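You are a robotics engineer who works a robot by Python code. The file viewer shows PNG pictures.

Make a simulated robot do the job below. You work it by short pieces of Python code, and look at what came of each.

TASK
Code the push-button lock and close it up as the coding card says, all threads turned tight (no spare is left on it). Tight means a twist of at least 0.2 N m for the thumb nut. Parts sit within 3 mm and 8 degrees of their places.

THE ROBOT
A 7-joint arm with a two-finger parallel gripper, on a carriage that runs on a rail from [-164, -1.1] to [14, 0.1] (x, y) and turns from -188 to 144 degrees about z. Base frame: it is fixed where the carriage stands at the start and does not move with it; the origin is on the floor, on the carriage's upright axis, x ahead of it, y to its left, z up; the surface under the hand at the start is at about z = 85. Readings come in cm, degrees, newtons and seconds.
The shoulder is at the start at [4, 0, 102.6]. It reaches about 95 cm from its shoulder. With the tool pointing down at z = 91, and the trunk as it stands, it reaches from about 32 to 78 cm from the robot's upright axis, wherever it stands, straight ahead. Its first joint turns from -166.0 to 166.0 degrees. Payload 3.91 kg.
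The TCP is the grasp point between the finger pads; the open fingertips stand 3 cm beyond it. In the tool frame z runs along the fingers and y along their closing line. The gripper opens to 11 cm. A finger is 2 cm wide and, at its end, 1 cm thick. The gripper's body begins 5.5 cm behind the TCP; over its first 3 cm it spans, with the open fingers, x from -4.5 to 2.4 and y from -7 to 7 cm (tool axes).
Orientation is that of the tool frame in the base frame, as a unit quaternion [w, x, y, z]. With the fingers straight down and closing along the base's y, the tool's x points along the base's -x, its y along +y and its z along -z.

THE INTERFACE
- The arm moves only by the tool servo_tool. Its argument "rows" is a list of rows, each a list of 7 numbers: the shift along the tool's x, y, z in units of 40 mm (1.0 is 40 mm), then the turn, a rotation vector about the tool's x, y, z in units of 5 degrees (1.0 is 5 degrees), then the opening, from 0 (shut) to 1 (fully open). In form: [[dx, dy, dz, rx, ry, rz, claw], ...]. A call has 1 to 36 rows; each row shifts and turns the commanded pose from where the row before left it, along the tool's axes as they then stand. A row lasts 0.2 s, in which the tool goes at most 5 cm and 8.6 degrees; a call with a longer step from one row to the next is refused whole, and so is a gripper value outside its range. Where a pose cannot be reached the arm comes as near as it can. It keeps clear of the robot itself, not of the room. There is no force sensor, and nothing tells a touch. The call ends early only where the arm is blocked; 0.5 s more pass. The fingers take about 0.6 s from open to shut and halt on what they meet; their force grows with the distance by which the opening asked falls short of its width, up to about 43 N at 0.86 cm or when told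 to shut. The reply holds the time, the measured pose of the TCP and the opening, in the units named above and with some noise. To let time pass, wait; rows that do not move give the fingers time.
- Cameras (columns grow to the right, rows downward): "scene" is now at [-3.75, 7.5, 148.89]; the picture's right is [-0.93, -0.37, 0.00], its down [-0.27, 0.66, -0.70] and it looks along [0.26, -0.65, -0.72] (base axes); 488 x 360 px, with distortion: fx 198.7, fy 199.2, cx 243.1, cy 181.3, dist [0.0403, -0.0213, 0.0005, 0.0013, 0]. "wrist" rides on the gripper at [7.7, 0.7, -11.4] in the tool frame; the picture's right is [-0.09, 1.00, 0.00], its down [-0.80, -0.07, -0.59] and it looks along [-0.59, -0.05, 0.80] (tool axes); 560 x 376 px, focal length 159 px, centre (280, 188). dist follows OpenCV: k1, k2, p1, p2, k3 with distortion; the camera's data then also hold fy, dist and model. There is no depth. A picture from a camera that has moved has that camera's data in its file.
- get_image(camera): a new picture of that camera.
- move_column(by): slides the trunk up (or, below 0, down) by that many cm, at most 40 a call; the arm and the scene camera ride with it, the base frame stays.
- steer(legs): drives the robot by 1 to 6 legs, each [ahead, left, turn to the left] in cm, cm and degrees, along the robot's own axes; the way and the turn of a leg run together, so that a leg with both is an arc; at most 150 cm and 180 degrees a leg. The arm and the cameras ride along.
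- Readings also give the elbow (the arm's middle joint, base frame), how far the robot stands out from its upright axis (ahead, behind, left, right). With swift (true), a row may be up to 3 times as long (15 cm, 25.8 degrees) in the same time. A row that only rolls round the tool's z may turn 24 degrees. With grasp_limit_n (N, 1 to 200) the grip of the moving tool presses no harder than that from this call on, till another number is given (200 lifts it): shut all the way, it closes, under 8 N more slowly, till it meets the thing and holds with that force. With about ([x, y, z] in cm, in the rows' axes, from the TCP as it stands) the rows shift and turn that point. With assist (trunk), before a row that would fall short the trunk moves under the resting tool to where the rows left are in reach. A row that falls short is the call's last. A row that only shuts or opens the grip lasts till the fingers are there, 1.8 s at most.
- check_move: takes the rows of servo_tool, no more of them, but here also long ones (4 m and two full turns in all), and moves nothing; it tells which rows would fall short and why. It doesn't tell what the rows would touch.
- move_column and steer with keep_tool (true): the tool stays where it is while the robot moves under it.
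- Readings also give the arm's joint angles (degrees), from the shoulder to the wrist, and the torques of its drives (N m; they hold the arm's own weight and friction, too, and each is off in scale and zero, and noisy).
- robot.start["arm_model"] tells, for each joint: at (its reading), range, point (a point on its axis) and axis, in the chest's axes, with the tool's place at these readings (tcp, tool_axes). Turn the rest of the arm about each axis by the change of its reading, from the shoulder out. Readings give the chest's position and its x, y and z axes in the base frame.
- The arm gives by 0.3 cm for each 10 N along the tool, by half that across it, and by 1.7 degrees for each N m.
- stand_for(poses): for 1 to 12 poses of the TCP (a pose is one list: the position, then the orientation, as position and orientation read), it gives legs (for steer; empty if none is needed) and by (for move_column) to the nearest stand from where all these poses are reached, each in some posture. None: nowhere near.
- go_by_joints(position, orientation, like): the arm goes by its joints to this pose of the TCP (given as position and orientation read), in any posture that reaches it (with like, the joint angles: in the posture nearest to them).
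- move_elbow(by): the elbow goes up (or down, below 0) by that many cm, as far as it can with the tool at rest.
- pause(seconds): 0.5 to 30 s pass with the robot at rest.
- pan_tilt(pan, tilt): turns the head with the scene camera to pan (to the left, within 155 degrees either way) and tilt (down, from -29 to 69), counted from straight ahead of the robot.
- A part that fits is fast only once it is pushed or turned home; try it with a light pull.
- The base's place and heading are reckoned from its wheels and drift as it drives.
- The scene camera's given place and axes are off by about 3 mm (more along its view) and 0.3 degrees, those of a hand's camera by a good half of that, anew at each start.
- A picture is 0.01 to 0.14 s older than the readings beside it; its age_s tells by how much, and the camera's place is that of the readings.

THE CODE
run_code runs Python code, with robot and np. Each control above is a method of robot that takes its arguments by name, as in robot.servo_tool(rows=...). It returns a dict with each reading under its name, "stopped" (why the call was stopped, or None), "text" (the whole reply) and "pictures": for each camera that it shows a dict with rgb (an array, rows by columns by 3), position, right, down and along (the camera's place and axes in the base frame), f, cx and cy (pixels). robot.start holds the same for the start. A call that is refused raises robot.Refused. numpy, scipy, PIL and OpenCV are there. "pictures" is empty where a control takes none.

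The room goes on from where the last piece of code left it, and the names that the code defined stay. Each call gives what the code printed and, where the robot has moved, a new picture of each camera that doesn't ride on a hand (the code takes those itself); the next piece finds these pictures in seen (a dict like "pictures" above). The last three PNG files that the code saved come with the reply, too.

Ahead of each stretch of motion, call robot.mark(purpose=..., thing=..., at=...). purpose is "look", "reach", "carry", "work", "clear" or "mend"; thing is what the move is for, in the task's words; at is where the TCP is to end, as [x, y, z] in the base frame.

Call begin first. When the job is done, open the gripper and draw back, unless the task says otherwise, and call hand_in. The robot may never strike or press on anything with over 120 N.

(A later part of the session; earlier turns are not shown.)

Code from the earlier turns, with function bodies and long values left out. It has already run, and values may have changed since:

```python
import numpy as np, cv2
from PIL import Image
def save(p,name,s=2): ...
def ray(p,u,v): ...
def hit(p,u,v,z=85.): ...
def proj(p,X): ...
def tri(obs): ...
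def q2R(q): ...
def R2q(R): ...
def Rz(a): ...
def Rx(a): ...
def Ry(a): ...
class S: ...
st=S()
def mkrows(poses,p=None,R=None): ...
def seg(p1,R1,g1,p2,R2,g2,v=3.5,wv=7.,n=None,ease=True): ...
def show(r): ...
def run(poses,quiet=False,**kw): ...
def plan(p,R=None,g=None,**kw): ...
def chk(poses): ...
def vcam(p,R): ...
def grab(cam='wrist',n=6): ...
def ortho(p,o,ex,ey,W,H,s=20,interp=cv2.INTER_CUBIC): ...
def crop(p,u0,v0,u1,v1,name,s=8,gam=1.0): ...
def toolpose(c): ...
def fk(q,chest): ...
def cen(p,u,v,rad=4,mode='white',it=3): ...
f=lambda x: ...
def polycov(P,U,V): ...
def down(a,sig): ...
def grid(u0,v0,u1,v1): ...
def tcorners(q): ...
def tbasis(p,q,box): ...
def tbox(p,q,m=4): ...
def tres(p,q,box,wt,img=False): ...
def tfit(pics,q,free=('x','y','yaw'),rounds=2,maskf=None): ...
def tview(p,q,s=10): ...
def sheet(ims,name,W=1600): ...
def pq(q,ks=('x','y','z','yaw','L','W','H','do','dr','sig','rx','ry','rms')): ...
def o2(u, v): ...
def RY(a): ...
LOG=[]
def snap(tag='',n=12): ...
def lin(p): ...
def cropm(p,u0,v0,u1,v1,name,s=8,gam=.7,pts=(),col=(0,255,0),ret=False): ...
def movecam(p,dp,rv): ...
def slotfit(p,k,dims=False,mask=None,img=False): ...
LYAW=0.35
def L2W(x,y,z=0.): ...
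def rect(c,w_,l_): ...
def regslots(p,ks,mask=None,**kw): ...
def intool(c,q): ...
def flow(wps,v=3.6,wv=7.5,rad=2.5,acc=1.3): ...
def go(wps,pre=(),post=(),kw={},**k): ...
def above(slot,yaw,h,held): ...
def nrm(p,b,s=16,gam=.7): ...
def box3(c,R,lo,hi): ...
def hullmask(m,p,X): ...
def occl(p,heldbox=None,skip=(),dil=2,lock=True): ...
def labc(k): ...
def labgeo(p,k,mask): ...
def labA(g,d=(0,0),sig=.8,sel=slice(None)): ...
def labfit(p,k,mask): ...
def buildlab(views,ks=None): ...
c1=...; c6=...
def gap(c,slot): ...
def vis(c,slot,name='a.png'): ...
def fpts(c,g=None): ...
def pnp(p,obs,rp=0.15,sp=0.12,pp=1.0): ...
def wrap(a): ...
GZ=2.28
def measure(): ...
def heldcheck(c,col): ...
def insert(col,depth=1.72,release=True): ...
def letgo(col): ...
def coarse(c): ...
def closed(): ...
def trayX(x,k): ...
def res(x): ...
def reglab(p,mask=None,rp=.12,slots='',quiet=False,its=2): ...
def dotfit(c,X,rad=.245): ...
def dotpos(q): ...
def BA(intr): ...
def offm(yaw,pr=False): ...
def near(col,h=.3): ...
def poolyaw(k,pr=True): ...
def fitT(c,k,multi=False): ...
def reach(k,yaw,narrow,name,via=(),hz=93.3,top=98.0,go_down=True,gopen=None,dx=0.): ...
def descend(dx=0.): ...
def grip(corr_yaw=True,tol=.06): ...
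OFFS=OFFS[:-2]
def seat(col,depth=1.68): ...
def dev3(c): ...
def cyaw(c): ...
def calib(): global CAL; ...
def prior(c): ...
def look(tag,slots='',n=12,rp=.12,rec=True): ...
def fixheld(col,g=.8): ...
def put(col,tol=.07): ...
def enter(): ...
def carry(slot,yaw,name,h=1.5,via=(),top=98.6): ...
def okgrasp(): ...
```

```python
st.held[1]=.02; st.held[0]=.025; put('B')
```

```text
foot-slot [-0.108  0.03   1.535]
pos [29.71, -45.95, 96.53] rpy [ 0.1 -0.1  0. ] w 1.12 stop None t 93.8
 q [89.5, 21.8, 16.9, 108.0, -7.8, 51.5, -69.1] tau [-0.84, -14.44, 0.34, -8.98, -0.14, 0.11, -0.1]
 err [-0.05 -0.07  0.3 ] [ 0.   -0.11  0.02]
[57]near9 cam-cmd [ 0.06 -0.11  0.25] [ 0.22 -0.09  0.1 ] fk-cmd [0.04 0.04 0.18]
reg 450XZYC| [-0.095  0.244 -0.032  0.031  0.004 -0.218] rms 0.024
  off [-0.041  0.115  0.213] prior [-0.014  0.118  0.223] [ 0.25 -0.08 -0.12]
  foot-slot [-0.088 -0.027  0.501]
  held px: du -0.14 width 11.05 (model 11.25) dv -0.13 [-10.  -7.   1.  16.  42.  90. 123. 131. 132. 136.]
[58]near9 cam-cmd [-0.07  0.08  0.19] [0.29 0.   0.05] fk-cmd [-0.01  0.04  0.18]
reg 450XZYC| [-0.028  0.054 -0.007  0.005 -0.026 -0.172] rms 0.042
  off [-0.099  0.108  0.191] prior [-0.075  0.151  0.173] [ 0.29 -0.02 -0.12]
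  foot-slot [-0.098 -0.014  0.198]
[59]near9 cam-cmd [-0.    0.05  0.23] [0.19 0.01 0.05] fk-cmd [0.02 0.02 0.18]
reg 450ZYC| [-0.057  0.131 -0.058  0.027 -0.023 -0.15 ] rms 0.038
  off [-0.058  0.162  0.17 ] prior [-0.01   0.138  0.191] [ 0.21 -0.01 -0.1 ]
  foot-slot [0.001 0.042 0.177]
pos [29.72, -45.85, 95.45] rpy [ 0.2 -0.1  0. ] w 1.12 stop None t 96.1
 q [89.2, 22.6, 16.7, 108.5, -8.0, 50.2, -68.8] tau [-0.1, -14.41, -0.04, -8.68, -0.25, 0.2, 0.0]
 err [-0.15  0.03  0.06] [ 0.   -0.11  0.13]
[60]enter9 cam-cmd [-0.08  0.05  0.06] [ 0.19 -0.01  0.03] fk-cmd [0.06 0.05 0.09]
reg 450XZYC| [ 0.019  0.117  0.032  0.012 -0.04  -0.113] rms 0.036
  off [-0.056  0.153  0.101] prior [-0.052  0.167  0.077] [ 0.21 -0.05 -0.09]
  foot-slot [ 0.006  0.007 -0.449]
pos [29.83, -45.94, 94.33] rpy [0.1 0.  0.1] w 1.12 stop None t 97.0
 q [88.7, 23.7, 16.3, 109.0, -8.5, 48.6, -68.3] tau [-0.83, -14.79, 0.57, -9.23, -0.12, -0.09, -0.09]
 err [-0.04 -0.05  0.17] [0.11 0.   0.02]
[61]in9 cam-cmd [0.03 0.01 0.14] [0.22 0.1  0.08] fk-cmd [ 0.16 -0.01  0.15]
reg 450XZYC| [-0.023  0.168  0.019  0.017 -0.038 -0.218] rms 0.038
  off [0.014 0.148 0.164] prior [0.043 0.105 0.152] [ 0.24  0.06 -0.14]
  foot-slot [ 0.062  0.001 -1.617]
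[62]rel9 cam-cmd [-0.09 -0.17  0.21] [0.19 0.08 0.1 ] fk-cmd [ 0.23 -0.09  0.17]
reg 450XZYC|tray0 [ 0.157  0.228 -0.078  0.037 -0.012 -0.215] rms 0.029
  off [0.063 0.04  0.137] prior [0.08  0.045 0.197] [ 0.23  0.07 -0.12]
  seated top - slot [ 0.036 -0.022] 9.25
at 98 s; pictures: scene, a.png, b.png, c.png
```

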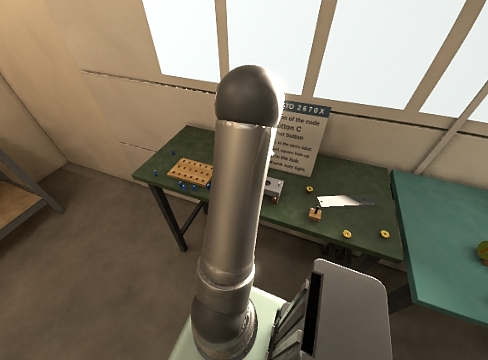

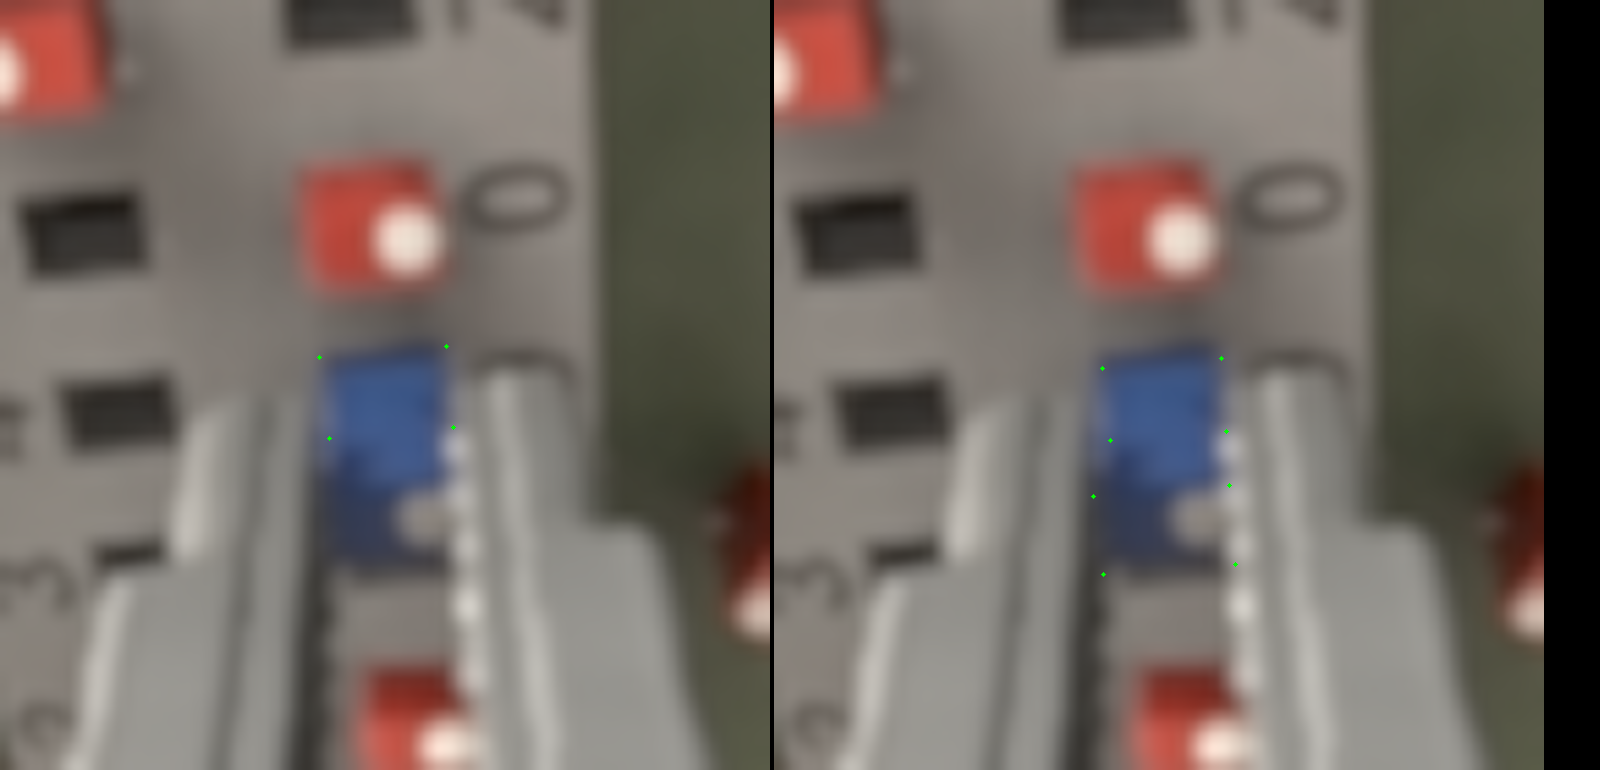

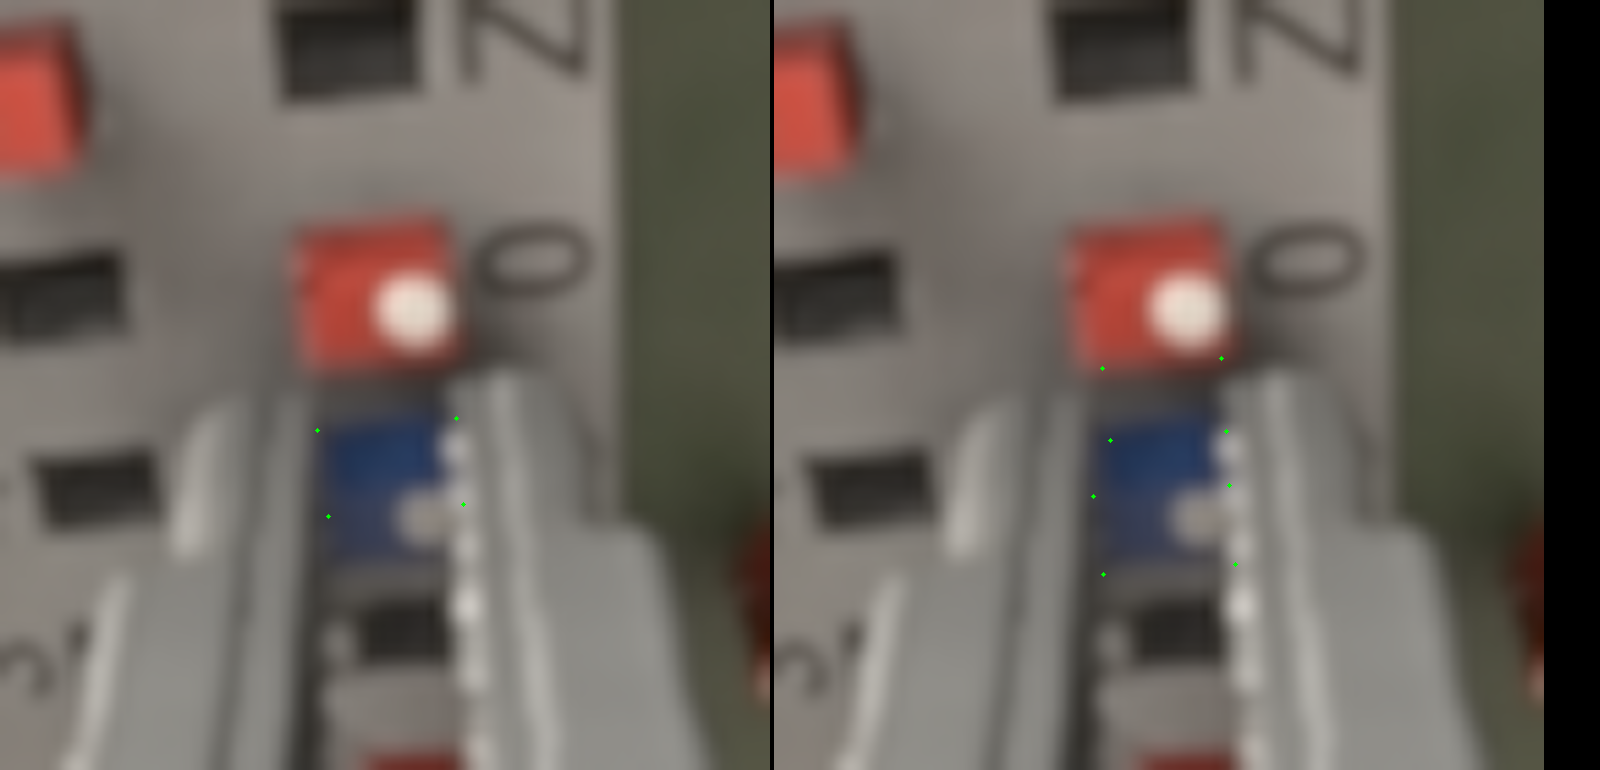

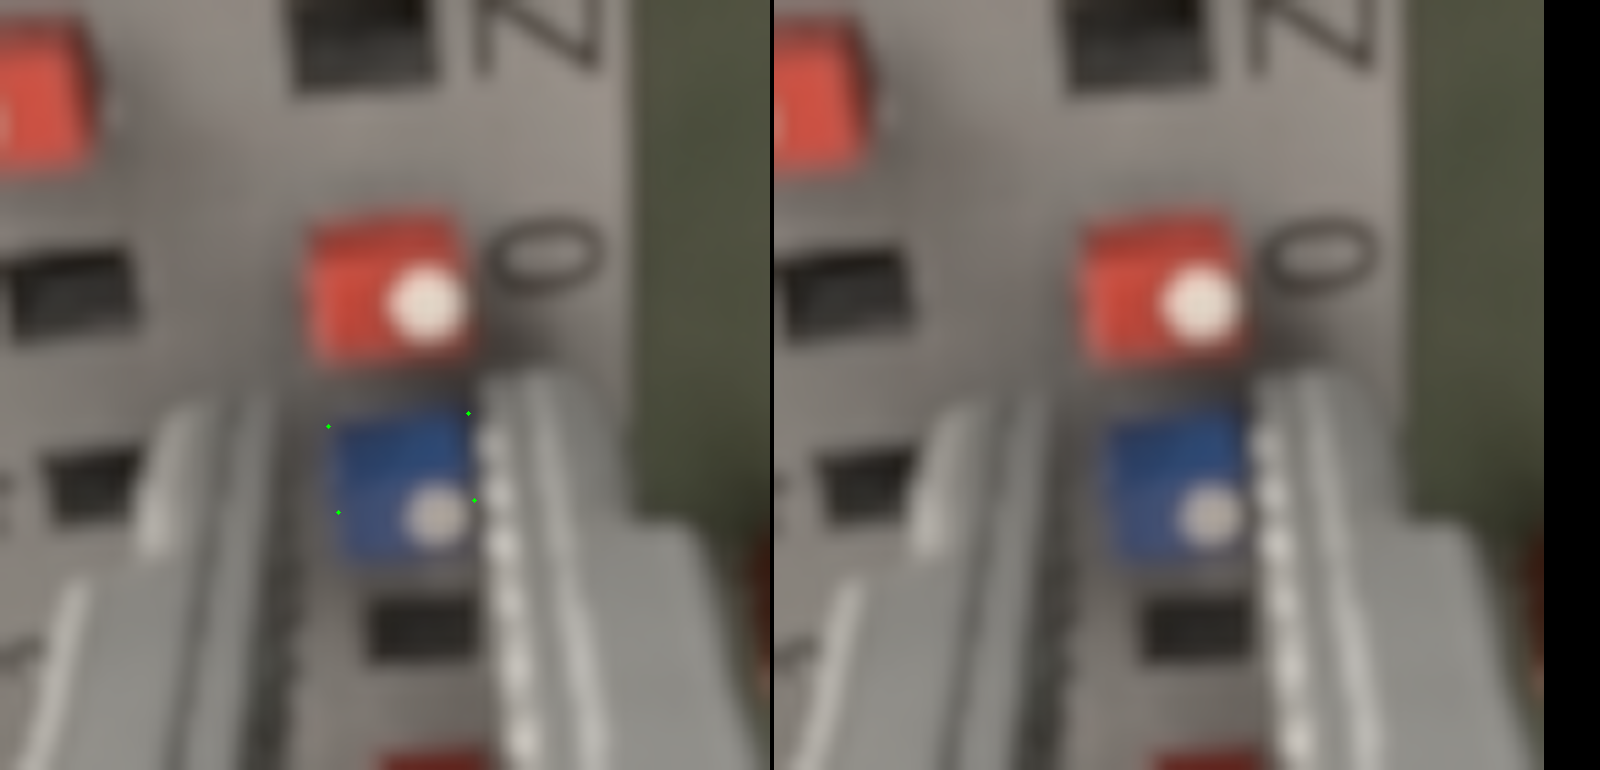

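```python
def fixheld(col,g=.7):
    du,dv=heldcheck(st.c,col); st.held[0]-=g*np.clip(dv+.1,-1,1)/8.7; st.held[1]+=.45*np.clip(du+.1,-1,1)/9.5; print('  held',st.held)
def fetch(k,pyaw,slot,iyaw,rtop=97.8,ctop=99.6,via=(),rvia=(),hz=93.5):
    reach(k,pyaw,True,'blue tumbler for slot '+slot,top=rtop,hz=hz,via=rvia)
    g=Image.open('b.png').copy()
    if not okgrasp(): print('CHECK GRASP'); return False
    grip(tol=.07); closed(); cl=Image.open('c.png').crop((0,0,900,850))
    if not 1.05<st.last['gripper_width']<1.25: print('CHECK WIDTH'); return False
    carry(slot,iyaw,'blue tumbler to slot '+slot,top=ctop,via=via); fixheld('B')
    sheet([np.array(g.crop((0,0,900,850)).resize((630,595))),np.array(cl.resize((630,595)))],'c.png'); return True
fetch('B5',-22.6,'8',0)
```

```text
pos [44.52, -40.03, 93.65] rpy [-22.4   0.1   0.1] w 2.34 stop None t 100.4
 q [69.6, 24.9, 16.2, 108.2, -9.0, 48.2, -26.3] tau [-0.09, -15.8, 0.52, -8.8, -0.13, 0.21, -0.06]
 err [-0.05  0.05  0.15] [0.13 0.09 0.24]
[63]hoverB5 cam-cmd [-0.03 -0.04  0.22] [0.11 0.09 0.18] fk-cmd [0.01 0.08 0.23]
reg 167384|tray1 [-0.117  0.245  0.    -0.018 -0.185 -0.228] rms 0.082
  off [-0.128  0.172  0.246] prior [-0.075  0.122  0.183] [ 0.09 -0.09 -0.04]
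  B5 x=44.48 y=-39.92 yaw=67.48 rms=2.67 raw yaw 67.9
pos [44.4, -40.14, 90.27] rpy [-22.4   0.1   0.1] w 2.34 stop None t 101.7
 q [68.7, 28.3, 15.1, 109.5, -10.3, 43.6, -25.4] tau [-0.37, -16.15, 0.51, -7.87, -0.11, 0.13, -0.02]
 err [-0.24 -0.04  0.24] [0.13 0.09 0.13]
[64]graspB5 cam-cmd [-0.09 -0.15  0.26] [ 0.21 -0.04 -0.  ] fk-cmd [-0.08  0.01  0.19]
reg 167|tray1 [-0.114  0.315 -0.03  -0.115 -0.014 -0.162] rms 0.064
  off [-0.213  0.121  0.243] prior [-0.199  0.05   0.204] [ 0.1  -0.05 -0.17]
  B5 x=44.48 y=-39.96 yaw=67.63 rms=1.17 raw yaw 68.0
  in tool [-0.045  0.039  2.401] yaw err 0.3
pos [44.39, -40.14, 90.28] rpy [-22.4   0.1   0.1] w 1.14 stop None t 102.9
 q [68.7, 28.3, 15.1, 109.6, -10.2, 43.6, -25.4] tau [-0.36, -16.23, 0.53, -8.11, -0.02, 0.19, -0.05]
 err [-0.25 -0.04  0.25] [0.13 0.09 0.13]
[65]closed cam-cmd [-0.1  -0.15  0.26] [ 0.21 -0.03 -0.01] fk-cmd [-0.1   0.09  0.14]
reg 167|tray0 [-0.117  0.312 -0.086 -0.152 -0.04  -0.199] rms 0.04
  off [-0.225  0.106  0.192] prior [-0.212  0.087  0.187] [ 0.06 -0.07 -0.2 ]
  held z 2.349 was 2.401
pos [31.67, -45.72, 97.81] rpy [0.3 0.  0.2] w 1.14 stop None t 105.4
 q [88.1, 21.5, 18.1, 106.4, -8.0, 53.6, -66.6] tau [-0.73, -15.2, 0.4, -8.46, -0.12, 0.13, -0.03]
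 err [0.04 0.13 0.34] [0.23 0.   0.29]
[66]hover8 cam-cmd [0.01 0.18 0.23] [0.28 0.1  0.15] fk-cmd [0.14 0.13 0.12]
reg 384950XZYC| [ 0.073  0.079  0.035  0.009 -0.036 -0.121] rms 0.044
  off [0.093 0.247 0.268] prior [0.073 0.246 0.215] [0.29 0.07 0.03]
  foot-slot [0.068 0.145 1.768]
  held px: du -0.29 width 11.26 (model 11.20) dv 0.40 [ -1.  -1.   3.  20.  60. 108. 144. 168. 176. 177.]
  held [-0.085  0.024  2.375]
at 105 s; pictures: scene, a.png, b.png, c.png
```

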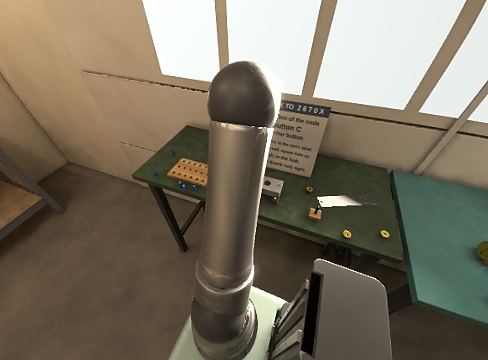

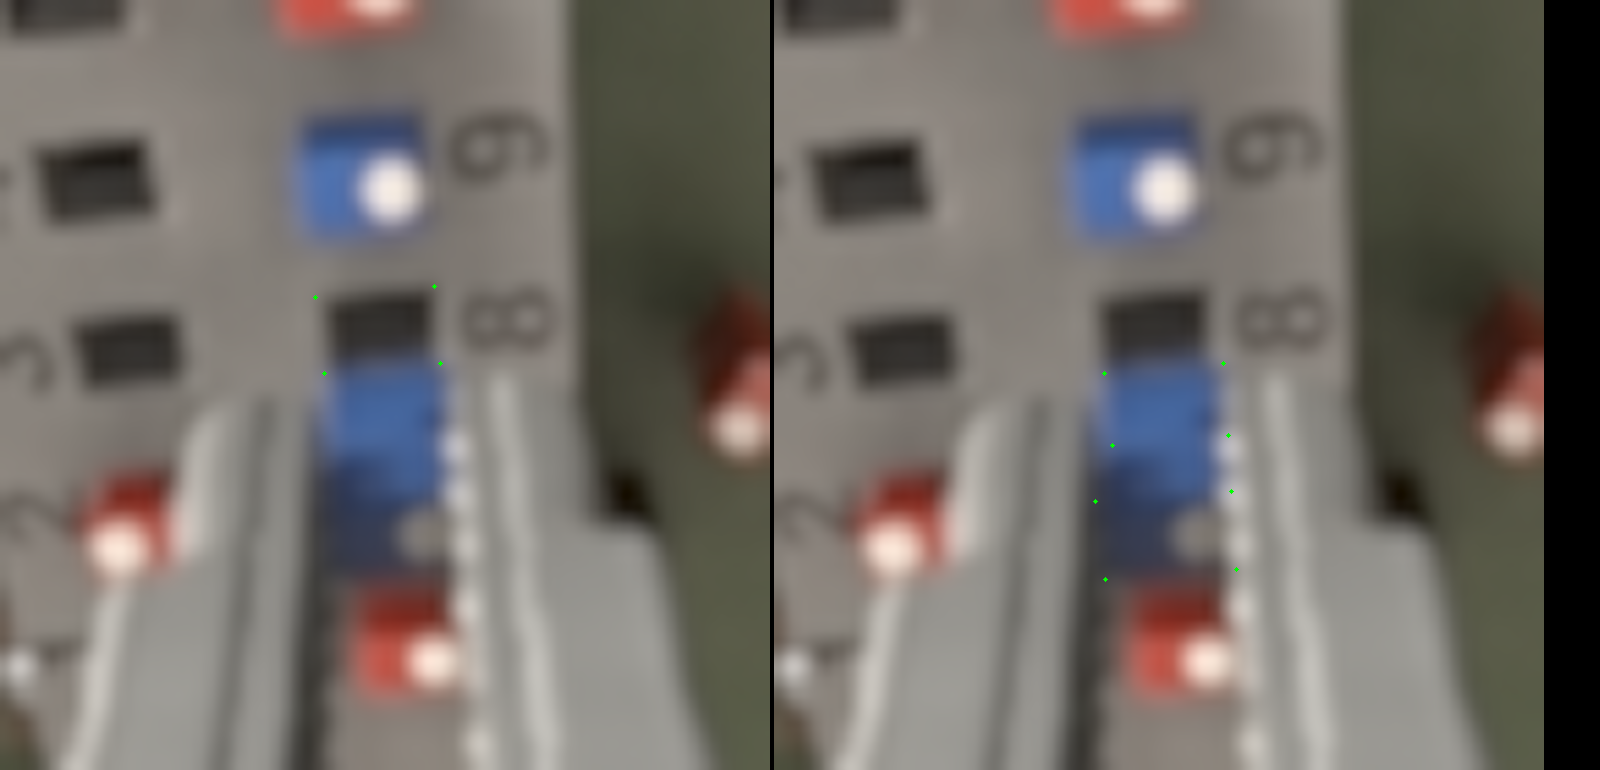

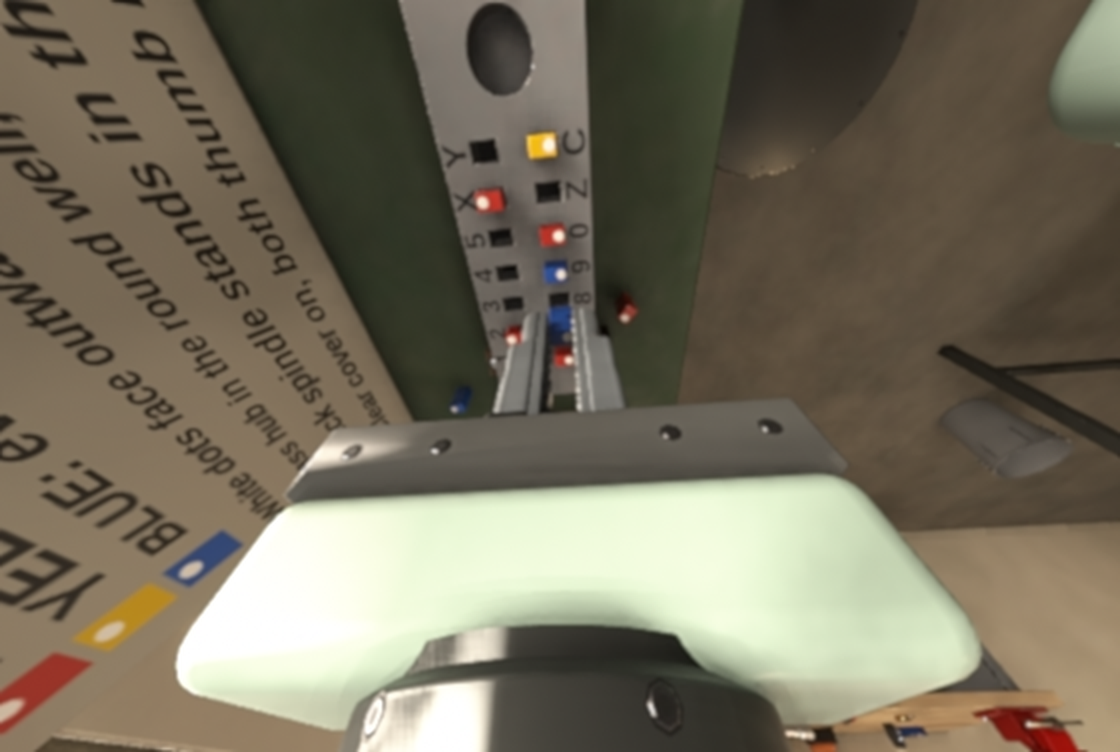

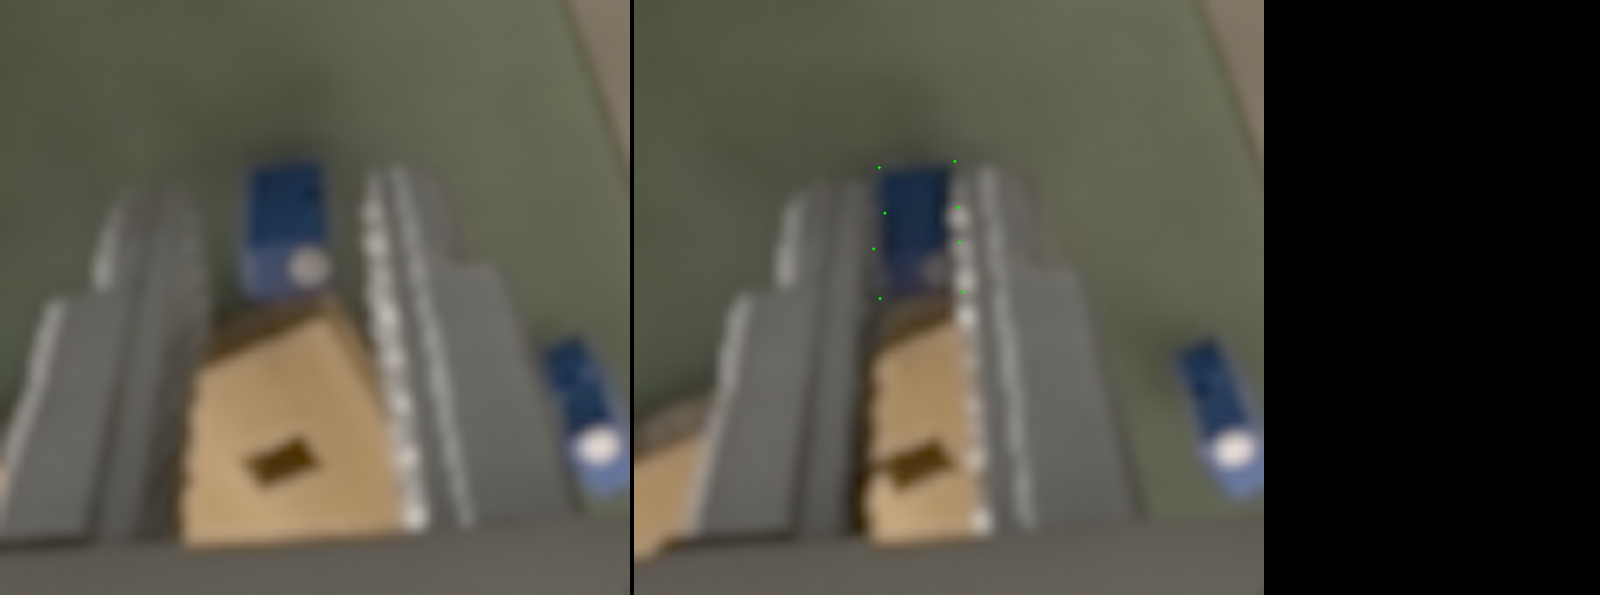

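```python
def offm(yaw,pr=False):
    A=[];b=[]
    for i,(y,o) in enumerate(OFFS):
        M=RY(y).as_matrix()[:2,:2]; w_=.85**(len(OFFS)-1-i)*.8+.2
        A+=[np.c_[np.eye(2),M]*w_]; b+=[o[:2]*w_]
    x=np.linalg.lstsq(np.vstack(A),np.concatenate(b),rcond=None)[0]
    if pr: print('c,m',x)
    return np.r_[x[:2]+RY(yaw).as_matrix()[:2,:2]@x[2:],np.mean([o[2] for y,o in OFFS[-6:]])]
def near(col,h=.3):
    e=st.e; pt,Rt=toolpose(st.c); dev=(pt-st.p)-offm(st.yaw); P=st.p-e+.45*dev+[0,0,h]
    run(seg(st.p,st.R,0,P+[0,0,.35],st.R,0,n=2,ease=False)+seg(P+[0,0,.35],st.R,0,P,st.R,0,n=2,ease=False))
    st.c=c=look('near'+st.slot); st.e=gap(c,st.slot); heldcheck(c,col); vis(c,st.slot)
st.held[0]=-.07; put('B')
```

```text
foot-slot [0.093 0.135 1.768]
pos [31.59, -46.08, 96.24] rpy [0.3 0.  0.2] w 1.14 stop None t 106.5
 q [87.8, 22.9, 17.6, 106.7, -8.6, 51.9, -66.4] tau [-0.81, -14.57, 0.26, -8.46, -0.18, 0.1, -0.07]
 err [ 0.02 -0.13  0.15] [0.23 0.   0.29]
[67]near8 cam-cmd [ 0.01 -0.15  0.12] [0.24 0.12 0.12] fk-cmd [ 0.08 -0.1   0.17]
reg 34950XZYC| [ 0.017  0.252  0.08  -0.004 -0.022 -0.144] rms 0.038
  off [0.027 0.081 0.204] prior [0.036 0.027 0.153] [ 0.23  0.1  -0.02]
  foot-slot [-0.033 -0.135  0.319]
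  held px: du -0.29 width 11.27 (model 11.19) dv 0.11 [ -0.  -4.   3.  14.  35.  67.  87.  95.  99. 106.]
[68]near8 cam-cmd [-0.06 -0.1   0.29] [0.2  0.1  0.08] fk-cmd [ 0.06 -0.08  0.11]
reg 34950XZYC| [ 0.029  0.206 -0.148  0.004 -0.016 -0.114] rms 0.044
  off [-0.027  0.087  0.147] prior [-0.006  0.019  0.189] [ 0.21  0.08 -0.03]
  foot-slot [-0.066 -0.05   0.163]
pos [31.66, -45.87, 95.68] rpy [ 0.1 -0.2  0.1] w 1.14 stop None t 108.2
 q [87.8, 23.2, 17.6, 107.6, -8.5, 50.6, -66.4] tau [1.09, -15.14, -0.56, -7.88, -0.41, 0.39, -0.1]
 err [ 0.03 -0.03  0.23] [ 0.11 -0.23  0.06]
[69]enter8 cam-cmd [-0.08  0.06  0.15] [ 0.21 -0.11  0.08] fk-cmd [0.09 0.03 0.09]
reg 34950XZYC| [ 0.075  0.107  0.043  0.    -0.026 -0.086] rms 0.029
  off [0.003 0.152 0.201] prior [0.044 0.128 0.157] [ 0.21 -0.13 -0.01]
  foot-slot [ 0.023  0.045 -0.326]
pos [31.61, -45.9, 94.39] rpy [ 0.1 -0.2  0.2] w 1.13 stop None t 109.0
 q [87.5, 24.5, 17.2, 108.1, -8.9, 49.0, -66.2] tau [2.32, -14.74, -1.81, -8.25, -0.89, 0.13, -0.06]
 err [-0.01 -0.04  0.3 ] [ 0.23 -0.23  0.06]
[70]in8 cam-cmd [ 0.05 -0.04  0.2 ] [ 0.43 -0.13  0.22] fk-cmd [ 0.07 -0.01  0.1 ]
reg 34950XZYC| [-0.059  0.169  0.049 -0.    -0.028 -0.21 ] rms 0.031
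  off [-0.003  0.096  0.251] prior [0.02  0.112 0.188] [ 0.43 -0.16  0.01]
  foot-slot [ 0.006 -0.019 -1.629]
[71]rel8 cam-cmd [-0.22  0.06  0.11] [0.21 0.35 0.19] fk-cmd [-0.13 -0.06  0.11]
reg 3450XZYC|tray0 [-0.046  0.057 -0.029  0.013 -0.08  -0.211] rms 0.04
  off [-0.254  0.089  0.089] prior [-0.12   0.084  0.195] [ 0.22  0.27 -0.02]
  seated top - slot [-0.002 -0.011] 6.05
at 110 s; pictures: scene, a.png, b.png, c.png
```

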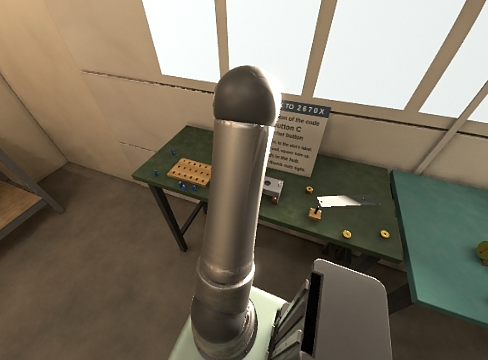

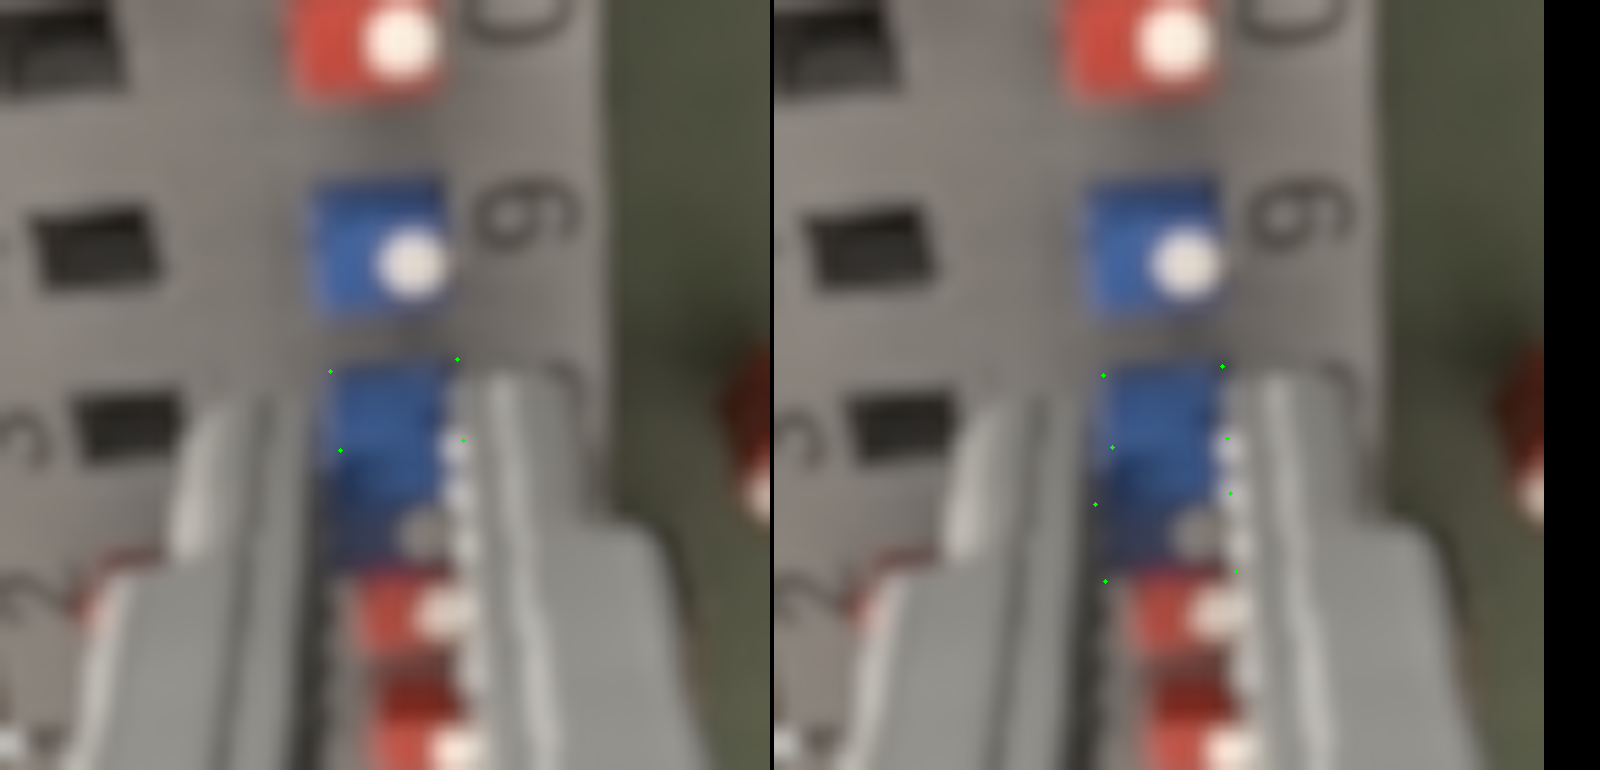

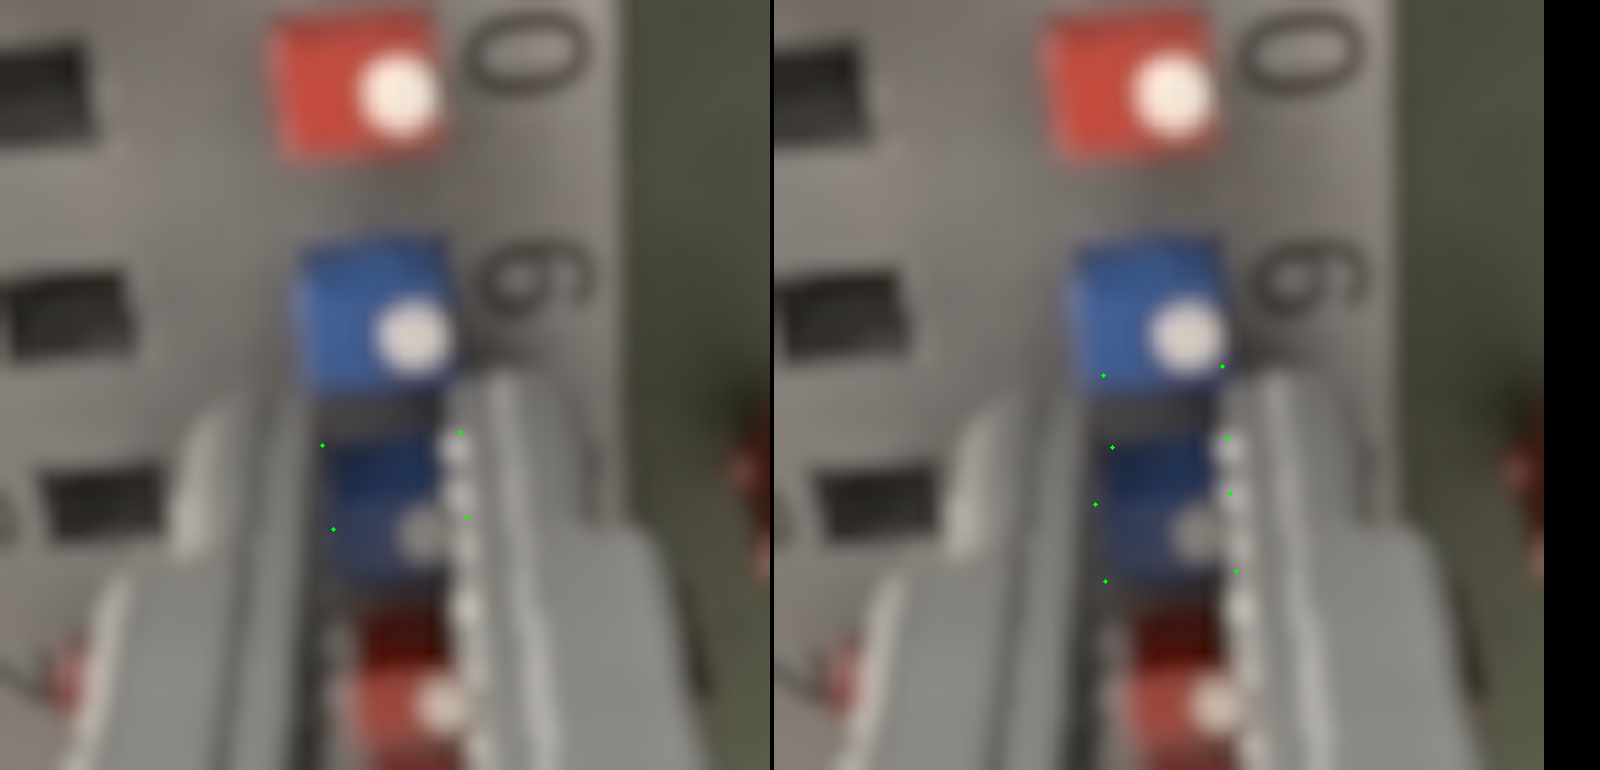

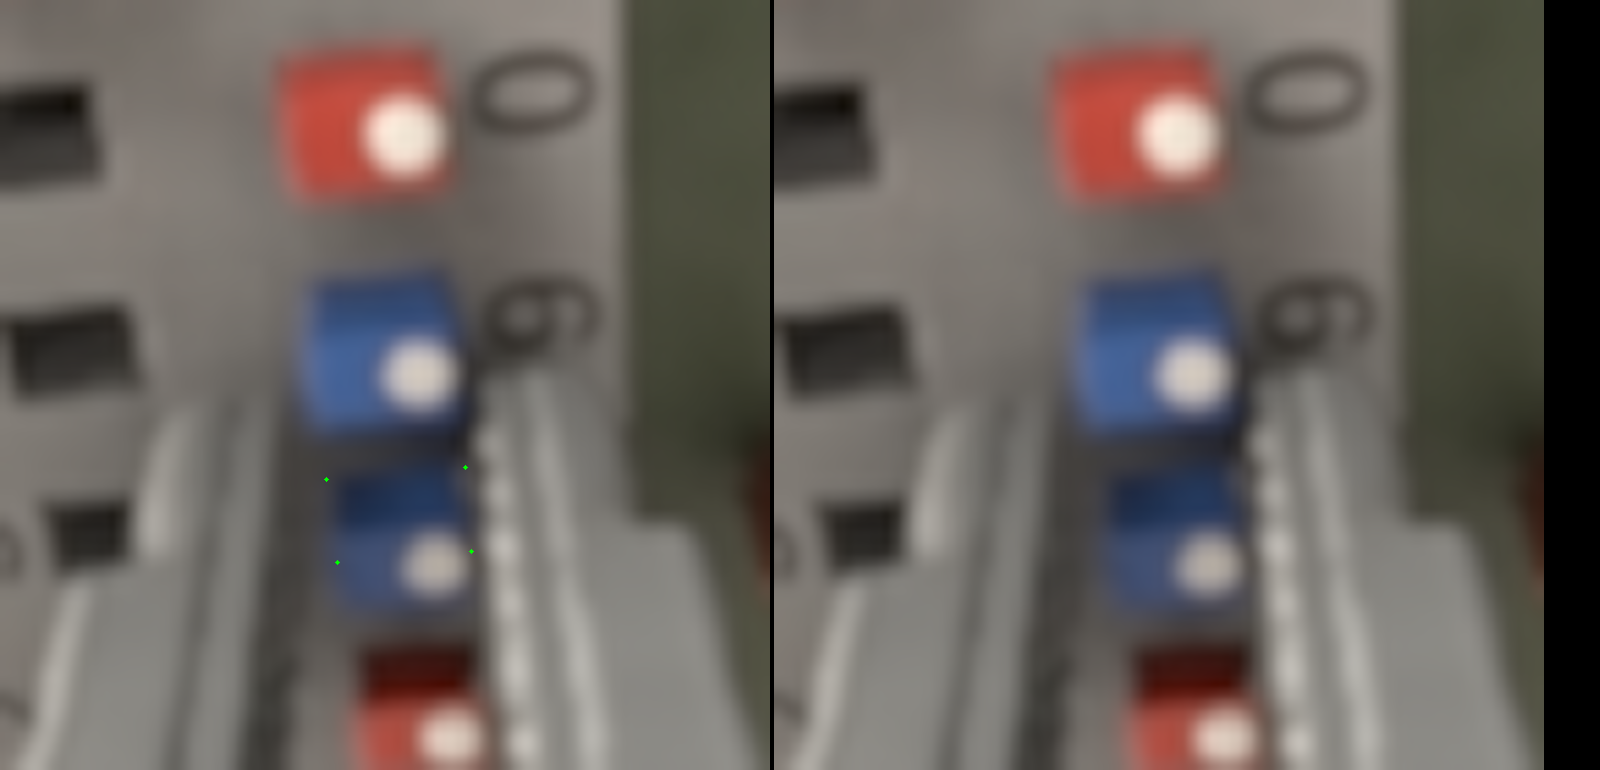

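```python
fetch('B3',-9.8,'1',0,rtop=98.3,ctop=99.8)
```

```text
pos [43.68, -52.03, 93.72] rpy [-9.8 -0.2 -0. ] w 2.3 stop None t 111.9
 q [73.0, 37.6, 14.0, 86.2, -9.9, 57.2, -46.8] tau [-0.75, -19.78, 0.67, -9.3, -0.02, 0.17, -0.07]
 err [ 0.03 -0.15  0.22] [-0.02 -0.23 -0.  ]
[72]hoverB3 cam-cmd [ 0.15 -0.1   0.26] [-0.05 -0.13 -0.02] fk-cmd [ 0.31 -0.03  0.17]
reg 16|tray4 [-0.055  0.084 -0.04   0.074 -0.289 -0.031] rms 0.073
  off [ 0.148 -0.01   0.254] prior [0.126 0.02  0.186] [ 0.03 -0.42 -0.05]
  B3 x=43.56 y=-51.78 yaw=-99.65 rms=1.50 raw yaw -99.0
pos [43.37, -51.71, 90.25] rpy [-9.8 -0.2 -0.1] w 2.3 stop None t 113.2
 q [73.9, 39.9, 14.7, 88.5, -11.6, 53.0, -45.9] tau [-0.39, -19.85, 0.81, -8.7, -0.19, 0.08, -0.11]
 err [-0.22  0.16  0.31] [-0.13 -0.22 -0.13]
[73]graspB3 cam-cmd [-0.13  0.16  0.18] [ 0.03 -0.11 -0.08] fk-cmd [-0.11  0.15  0.27]
reg 1|tray2 [-0.052  0.034  0.127 -0.042 -0.041 -0.143] rms 0.028
  off [-0.178  0.166  0.309] prior [-0.178  0.238  0.269] [-0.01 -0.16 -0.22]
  B3 x=43.56 y=-51.79 yaw=-99.21 rms=1.09 raw yaw -98.2
  in tool [-0.148 -0.056  2.378] yaw err 0.64
[74]graspB3 cam-cmd [-0.19 -0.02  0.38] [ 0.06 -0.22 -0.06] fk-cmd [-0.07  0.12  0.25]
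reg 1|tray2 [ 0.018  0.22  -0.097 -0.058 -0.041 -0.178] rms 0.033
  off [-0.167  0.165  0.288] prior [-0.125  0.157  0.244] [-0.   -0.26 -0.24]
  B3 x=43.55 y=-51.78 yaw=-98.63 rms=1.21 raw yaw -97.3
  in tool [-0.124  0.016  2.278] yaw err 1.23
pos [43.43, -51.92, 90.13] rpy [-9.8 -0.2 -0.2] w 1.11 stop None t 115.1
 q [73.8, 40.1, 14.7, 88.3, -11.6, 53.0, -45.9] tau [-0.46, -20.07, 0.91, -8.77, -0.08, 0.17, -0.07]
 err [-0.15  0.01  0.27] [-0.25 -0.21 -0.13]
[75]closed cam-cmd [-0.19 -0.    0.39] [ 0.04 -0.23 -0.06] fk-cmd [0.03 0.17 0.25]
reg 1|tray2 [ 0.033  0.177 -0.146 -0.07  -0.035 -0.162] rms 0.051
  off [-0.151  0.139  0.25 ] prior [-0.084  0.181  0.244] [-0.03 -0.26 -0.22]
  held z 2.239 was 2.278
pos [35.28, -48.85, 97.24] rpy [-0.8 -0.   0.1] w 1.1 stop None t 117.3
 q [82.9, 26.9, 16.4, 98.4, -8.7, 56.1, -62.6] tau [-0.58, -16.72, 0.66, -9.55, -0.15, 0.24, -0.05]
 err [-0.16 -0.21  0.14] [ 0.11 -0.    0.08]
[76]hover1 cam-cmd [-0.1  -0.09  0.17] [ 0.02 -0.1   0.11] fk-cmd [ 0.03 -0.09  0.13]
reg 627384950XZ| [ 0.005  0.115 -0.039  0.01  -0.05  -0.15 ] rms 0.06
  off [-0.088  0.003  0.137] prior [-0.069 -0.01   0.13 ] [ 0.03 -0.15 -0.04]
  foot-slot [-0.018 -0.149  1.383]
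  held px: du -0.25 width 11.73 (model 11.23) dv 0.12 [-2. -0.  2. 11. 34. 58. 74. 83. 87. 82.]
  held [-0.142  0.01   2.259]
at 117 s; pictures: scene, a.png, b.png, c.png
```

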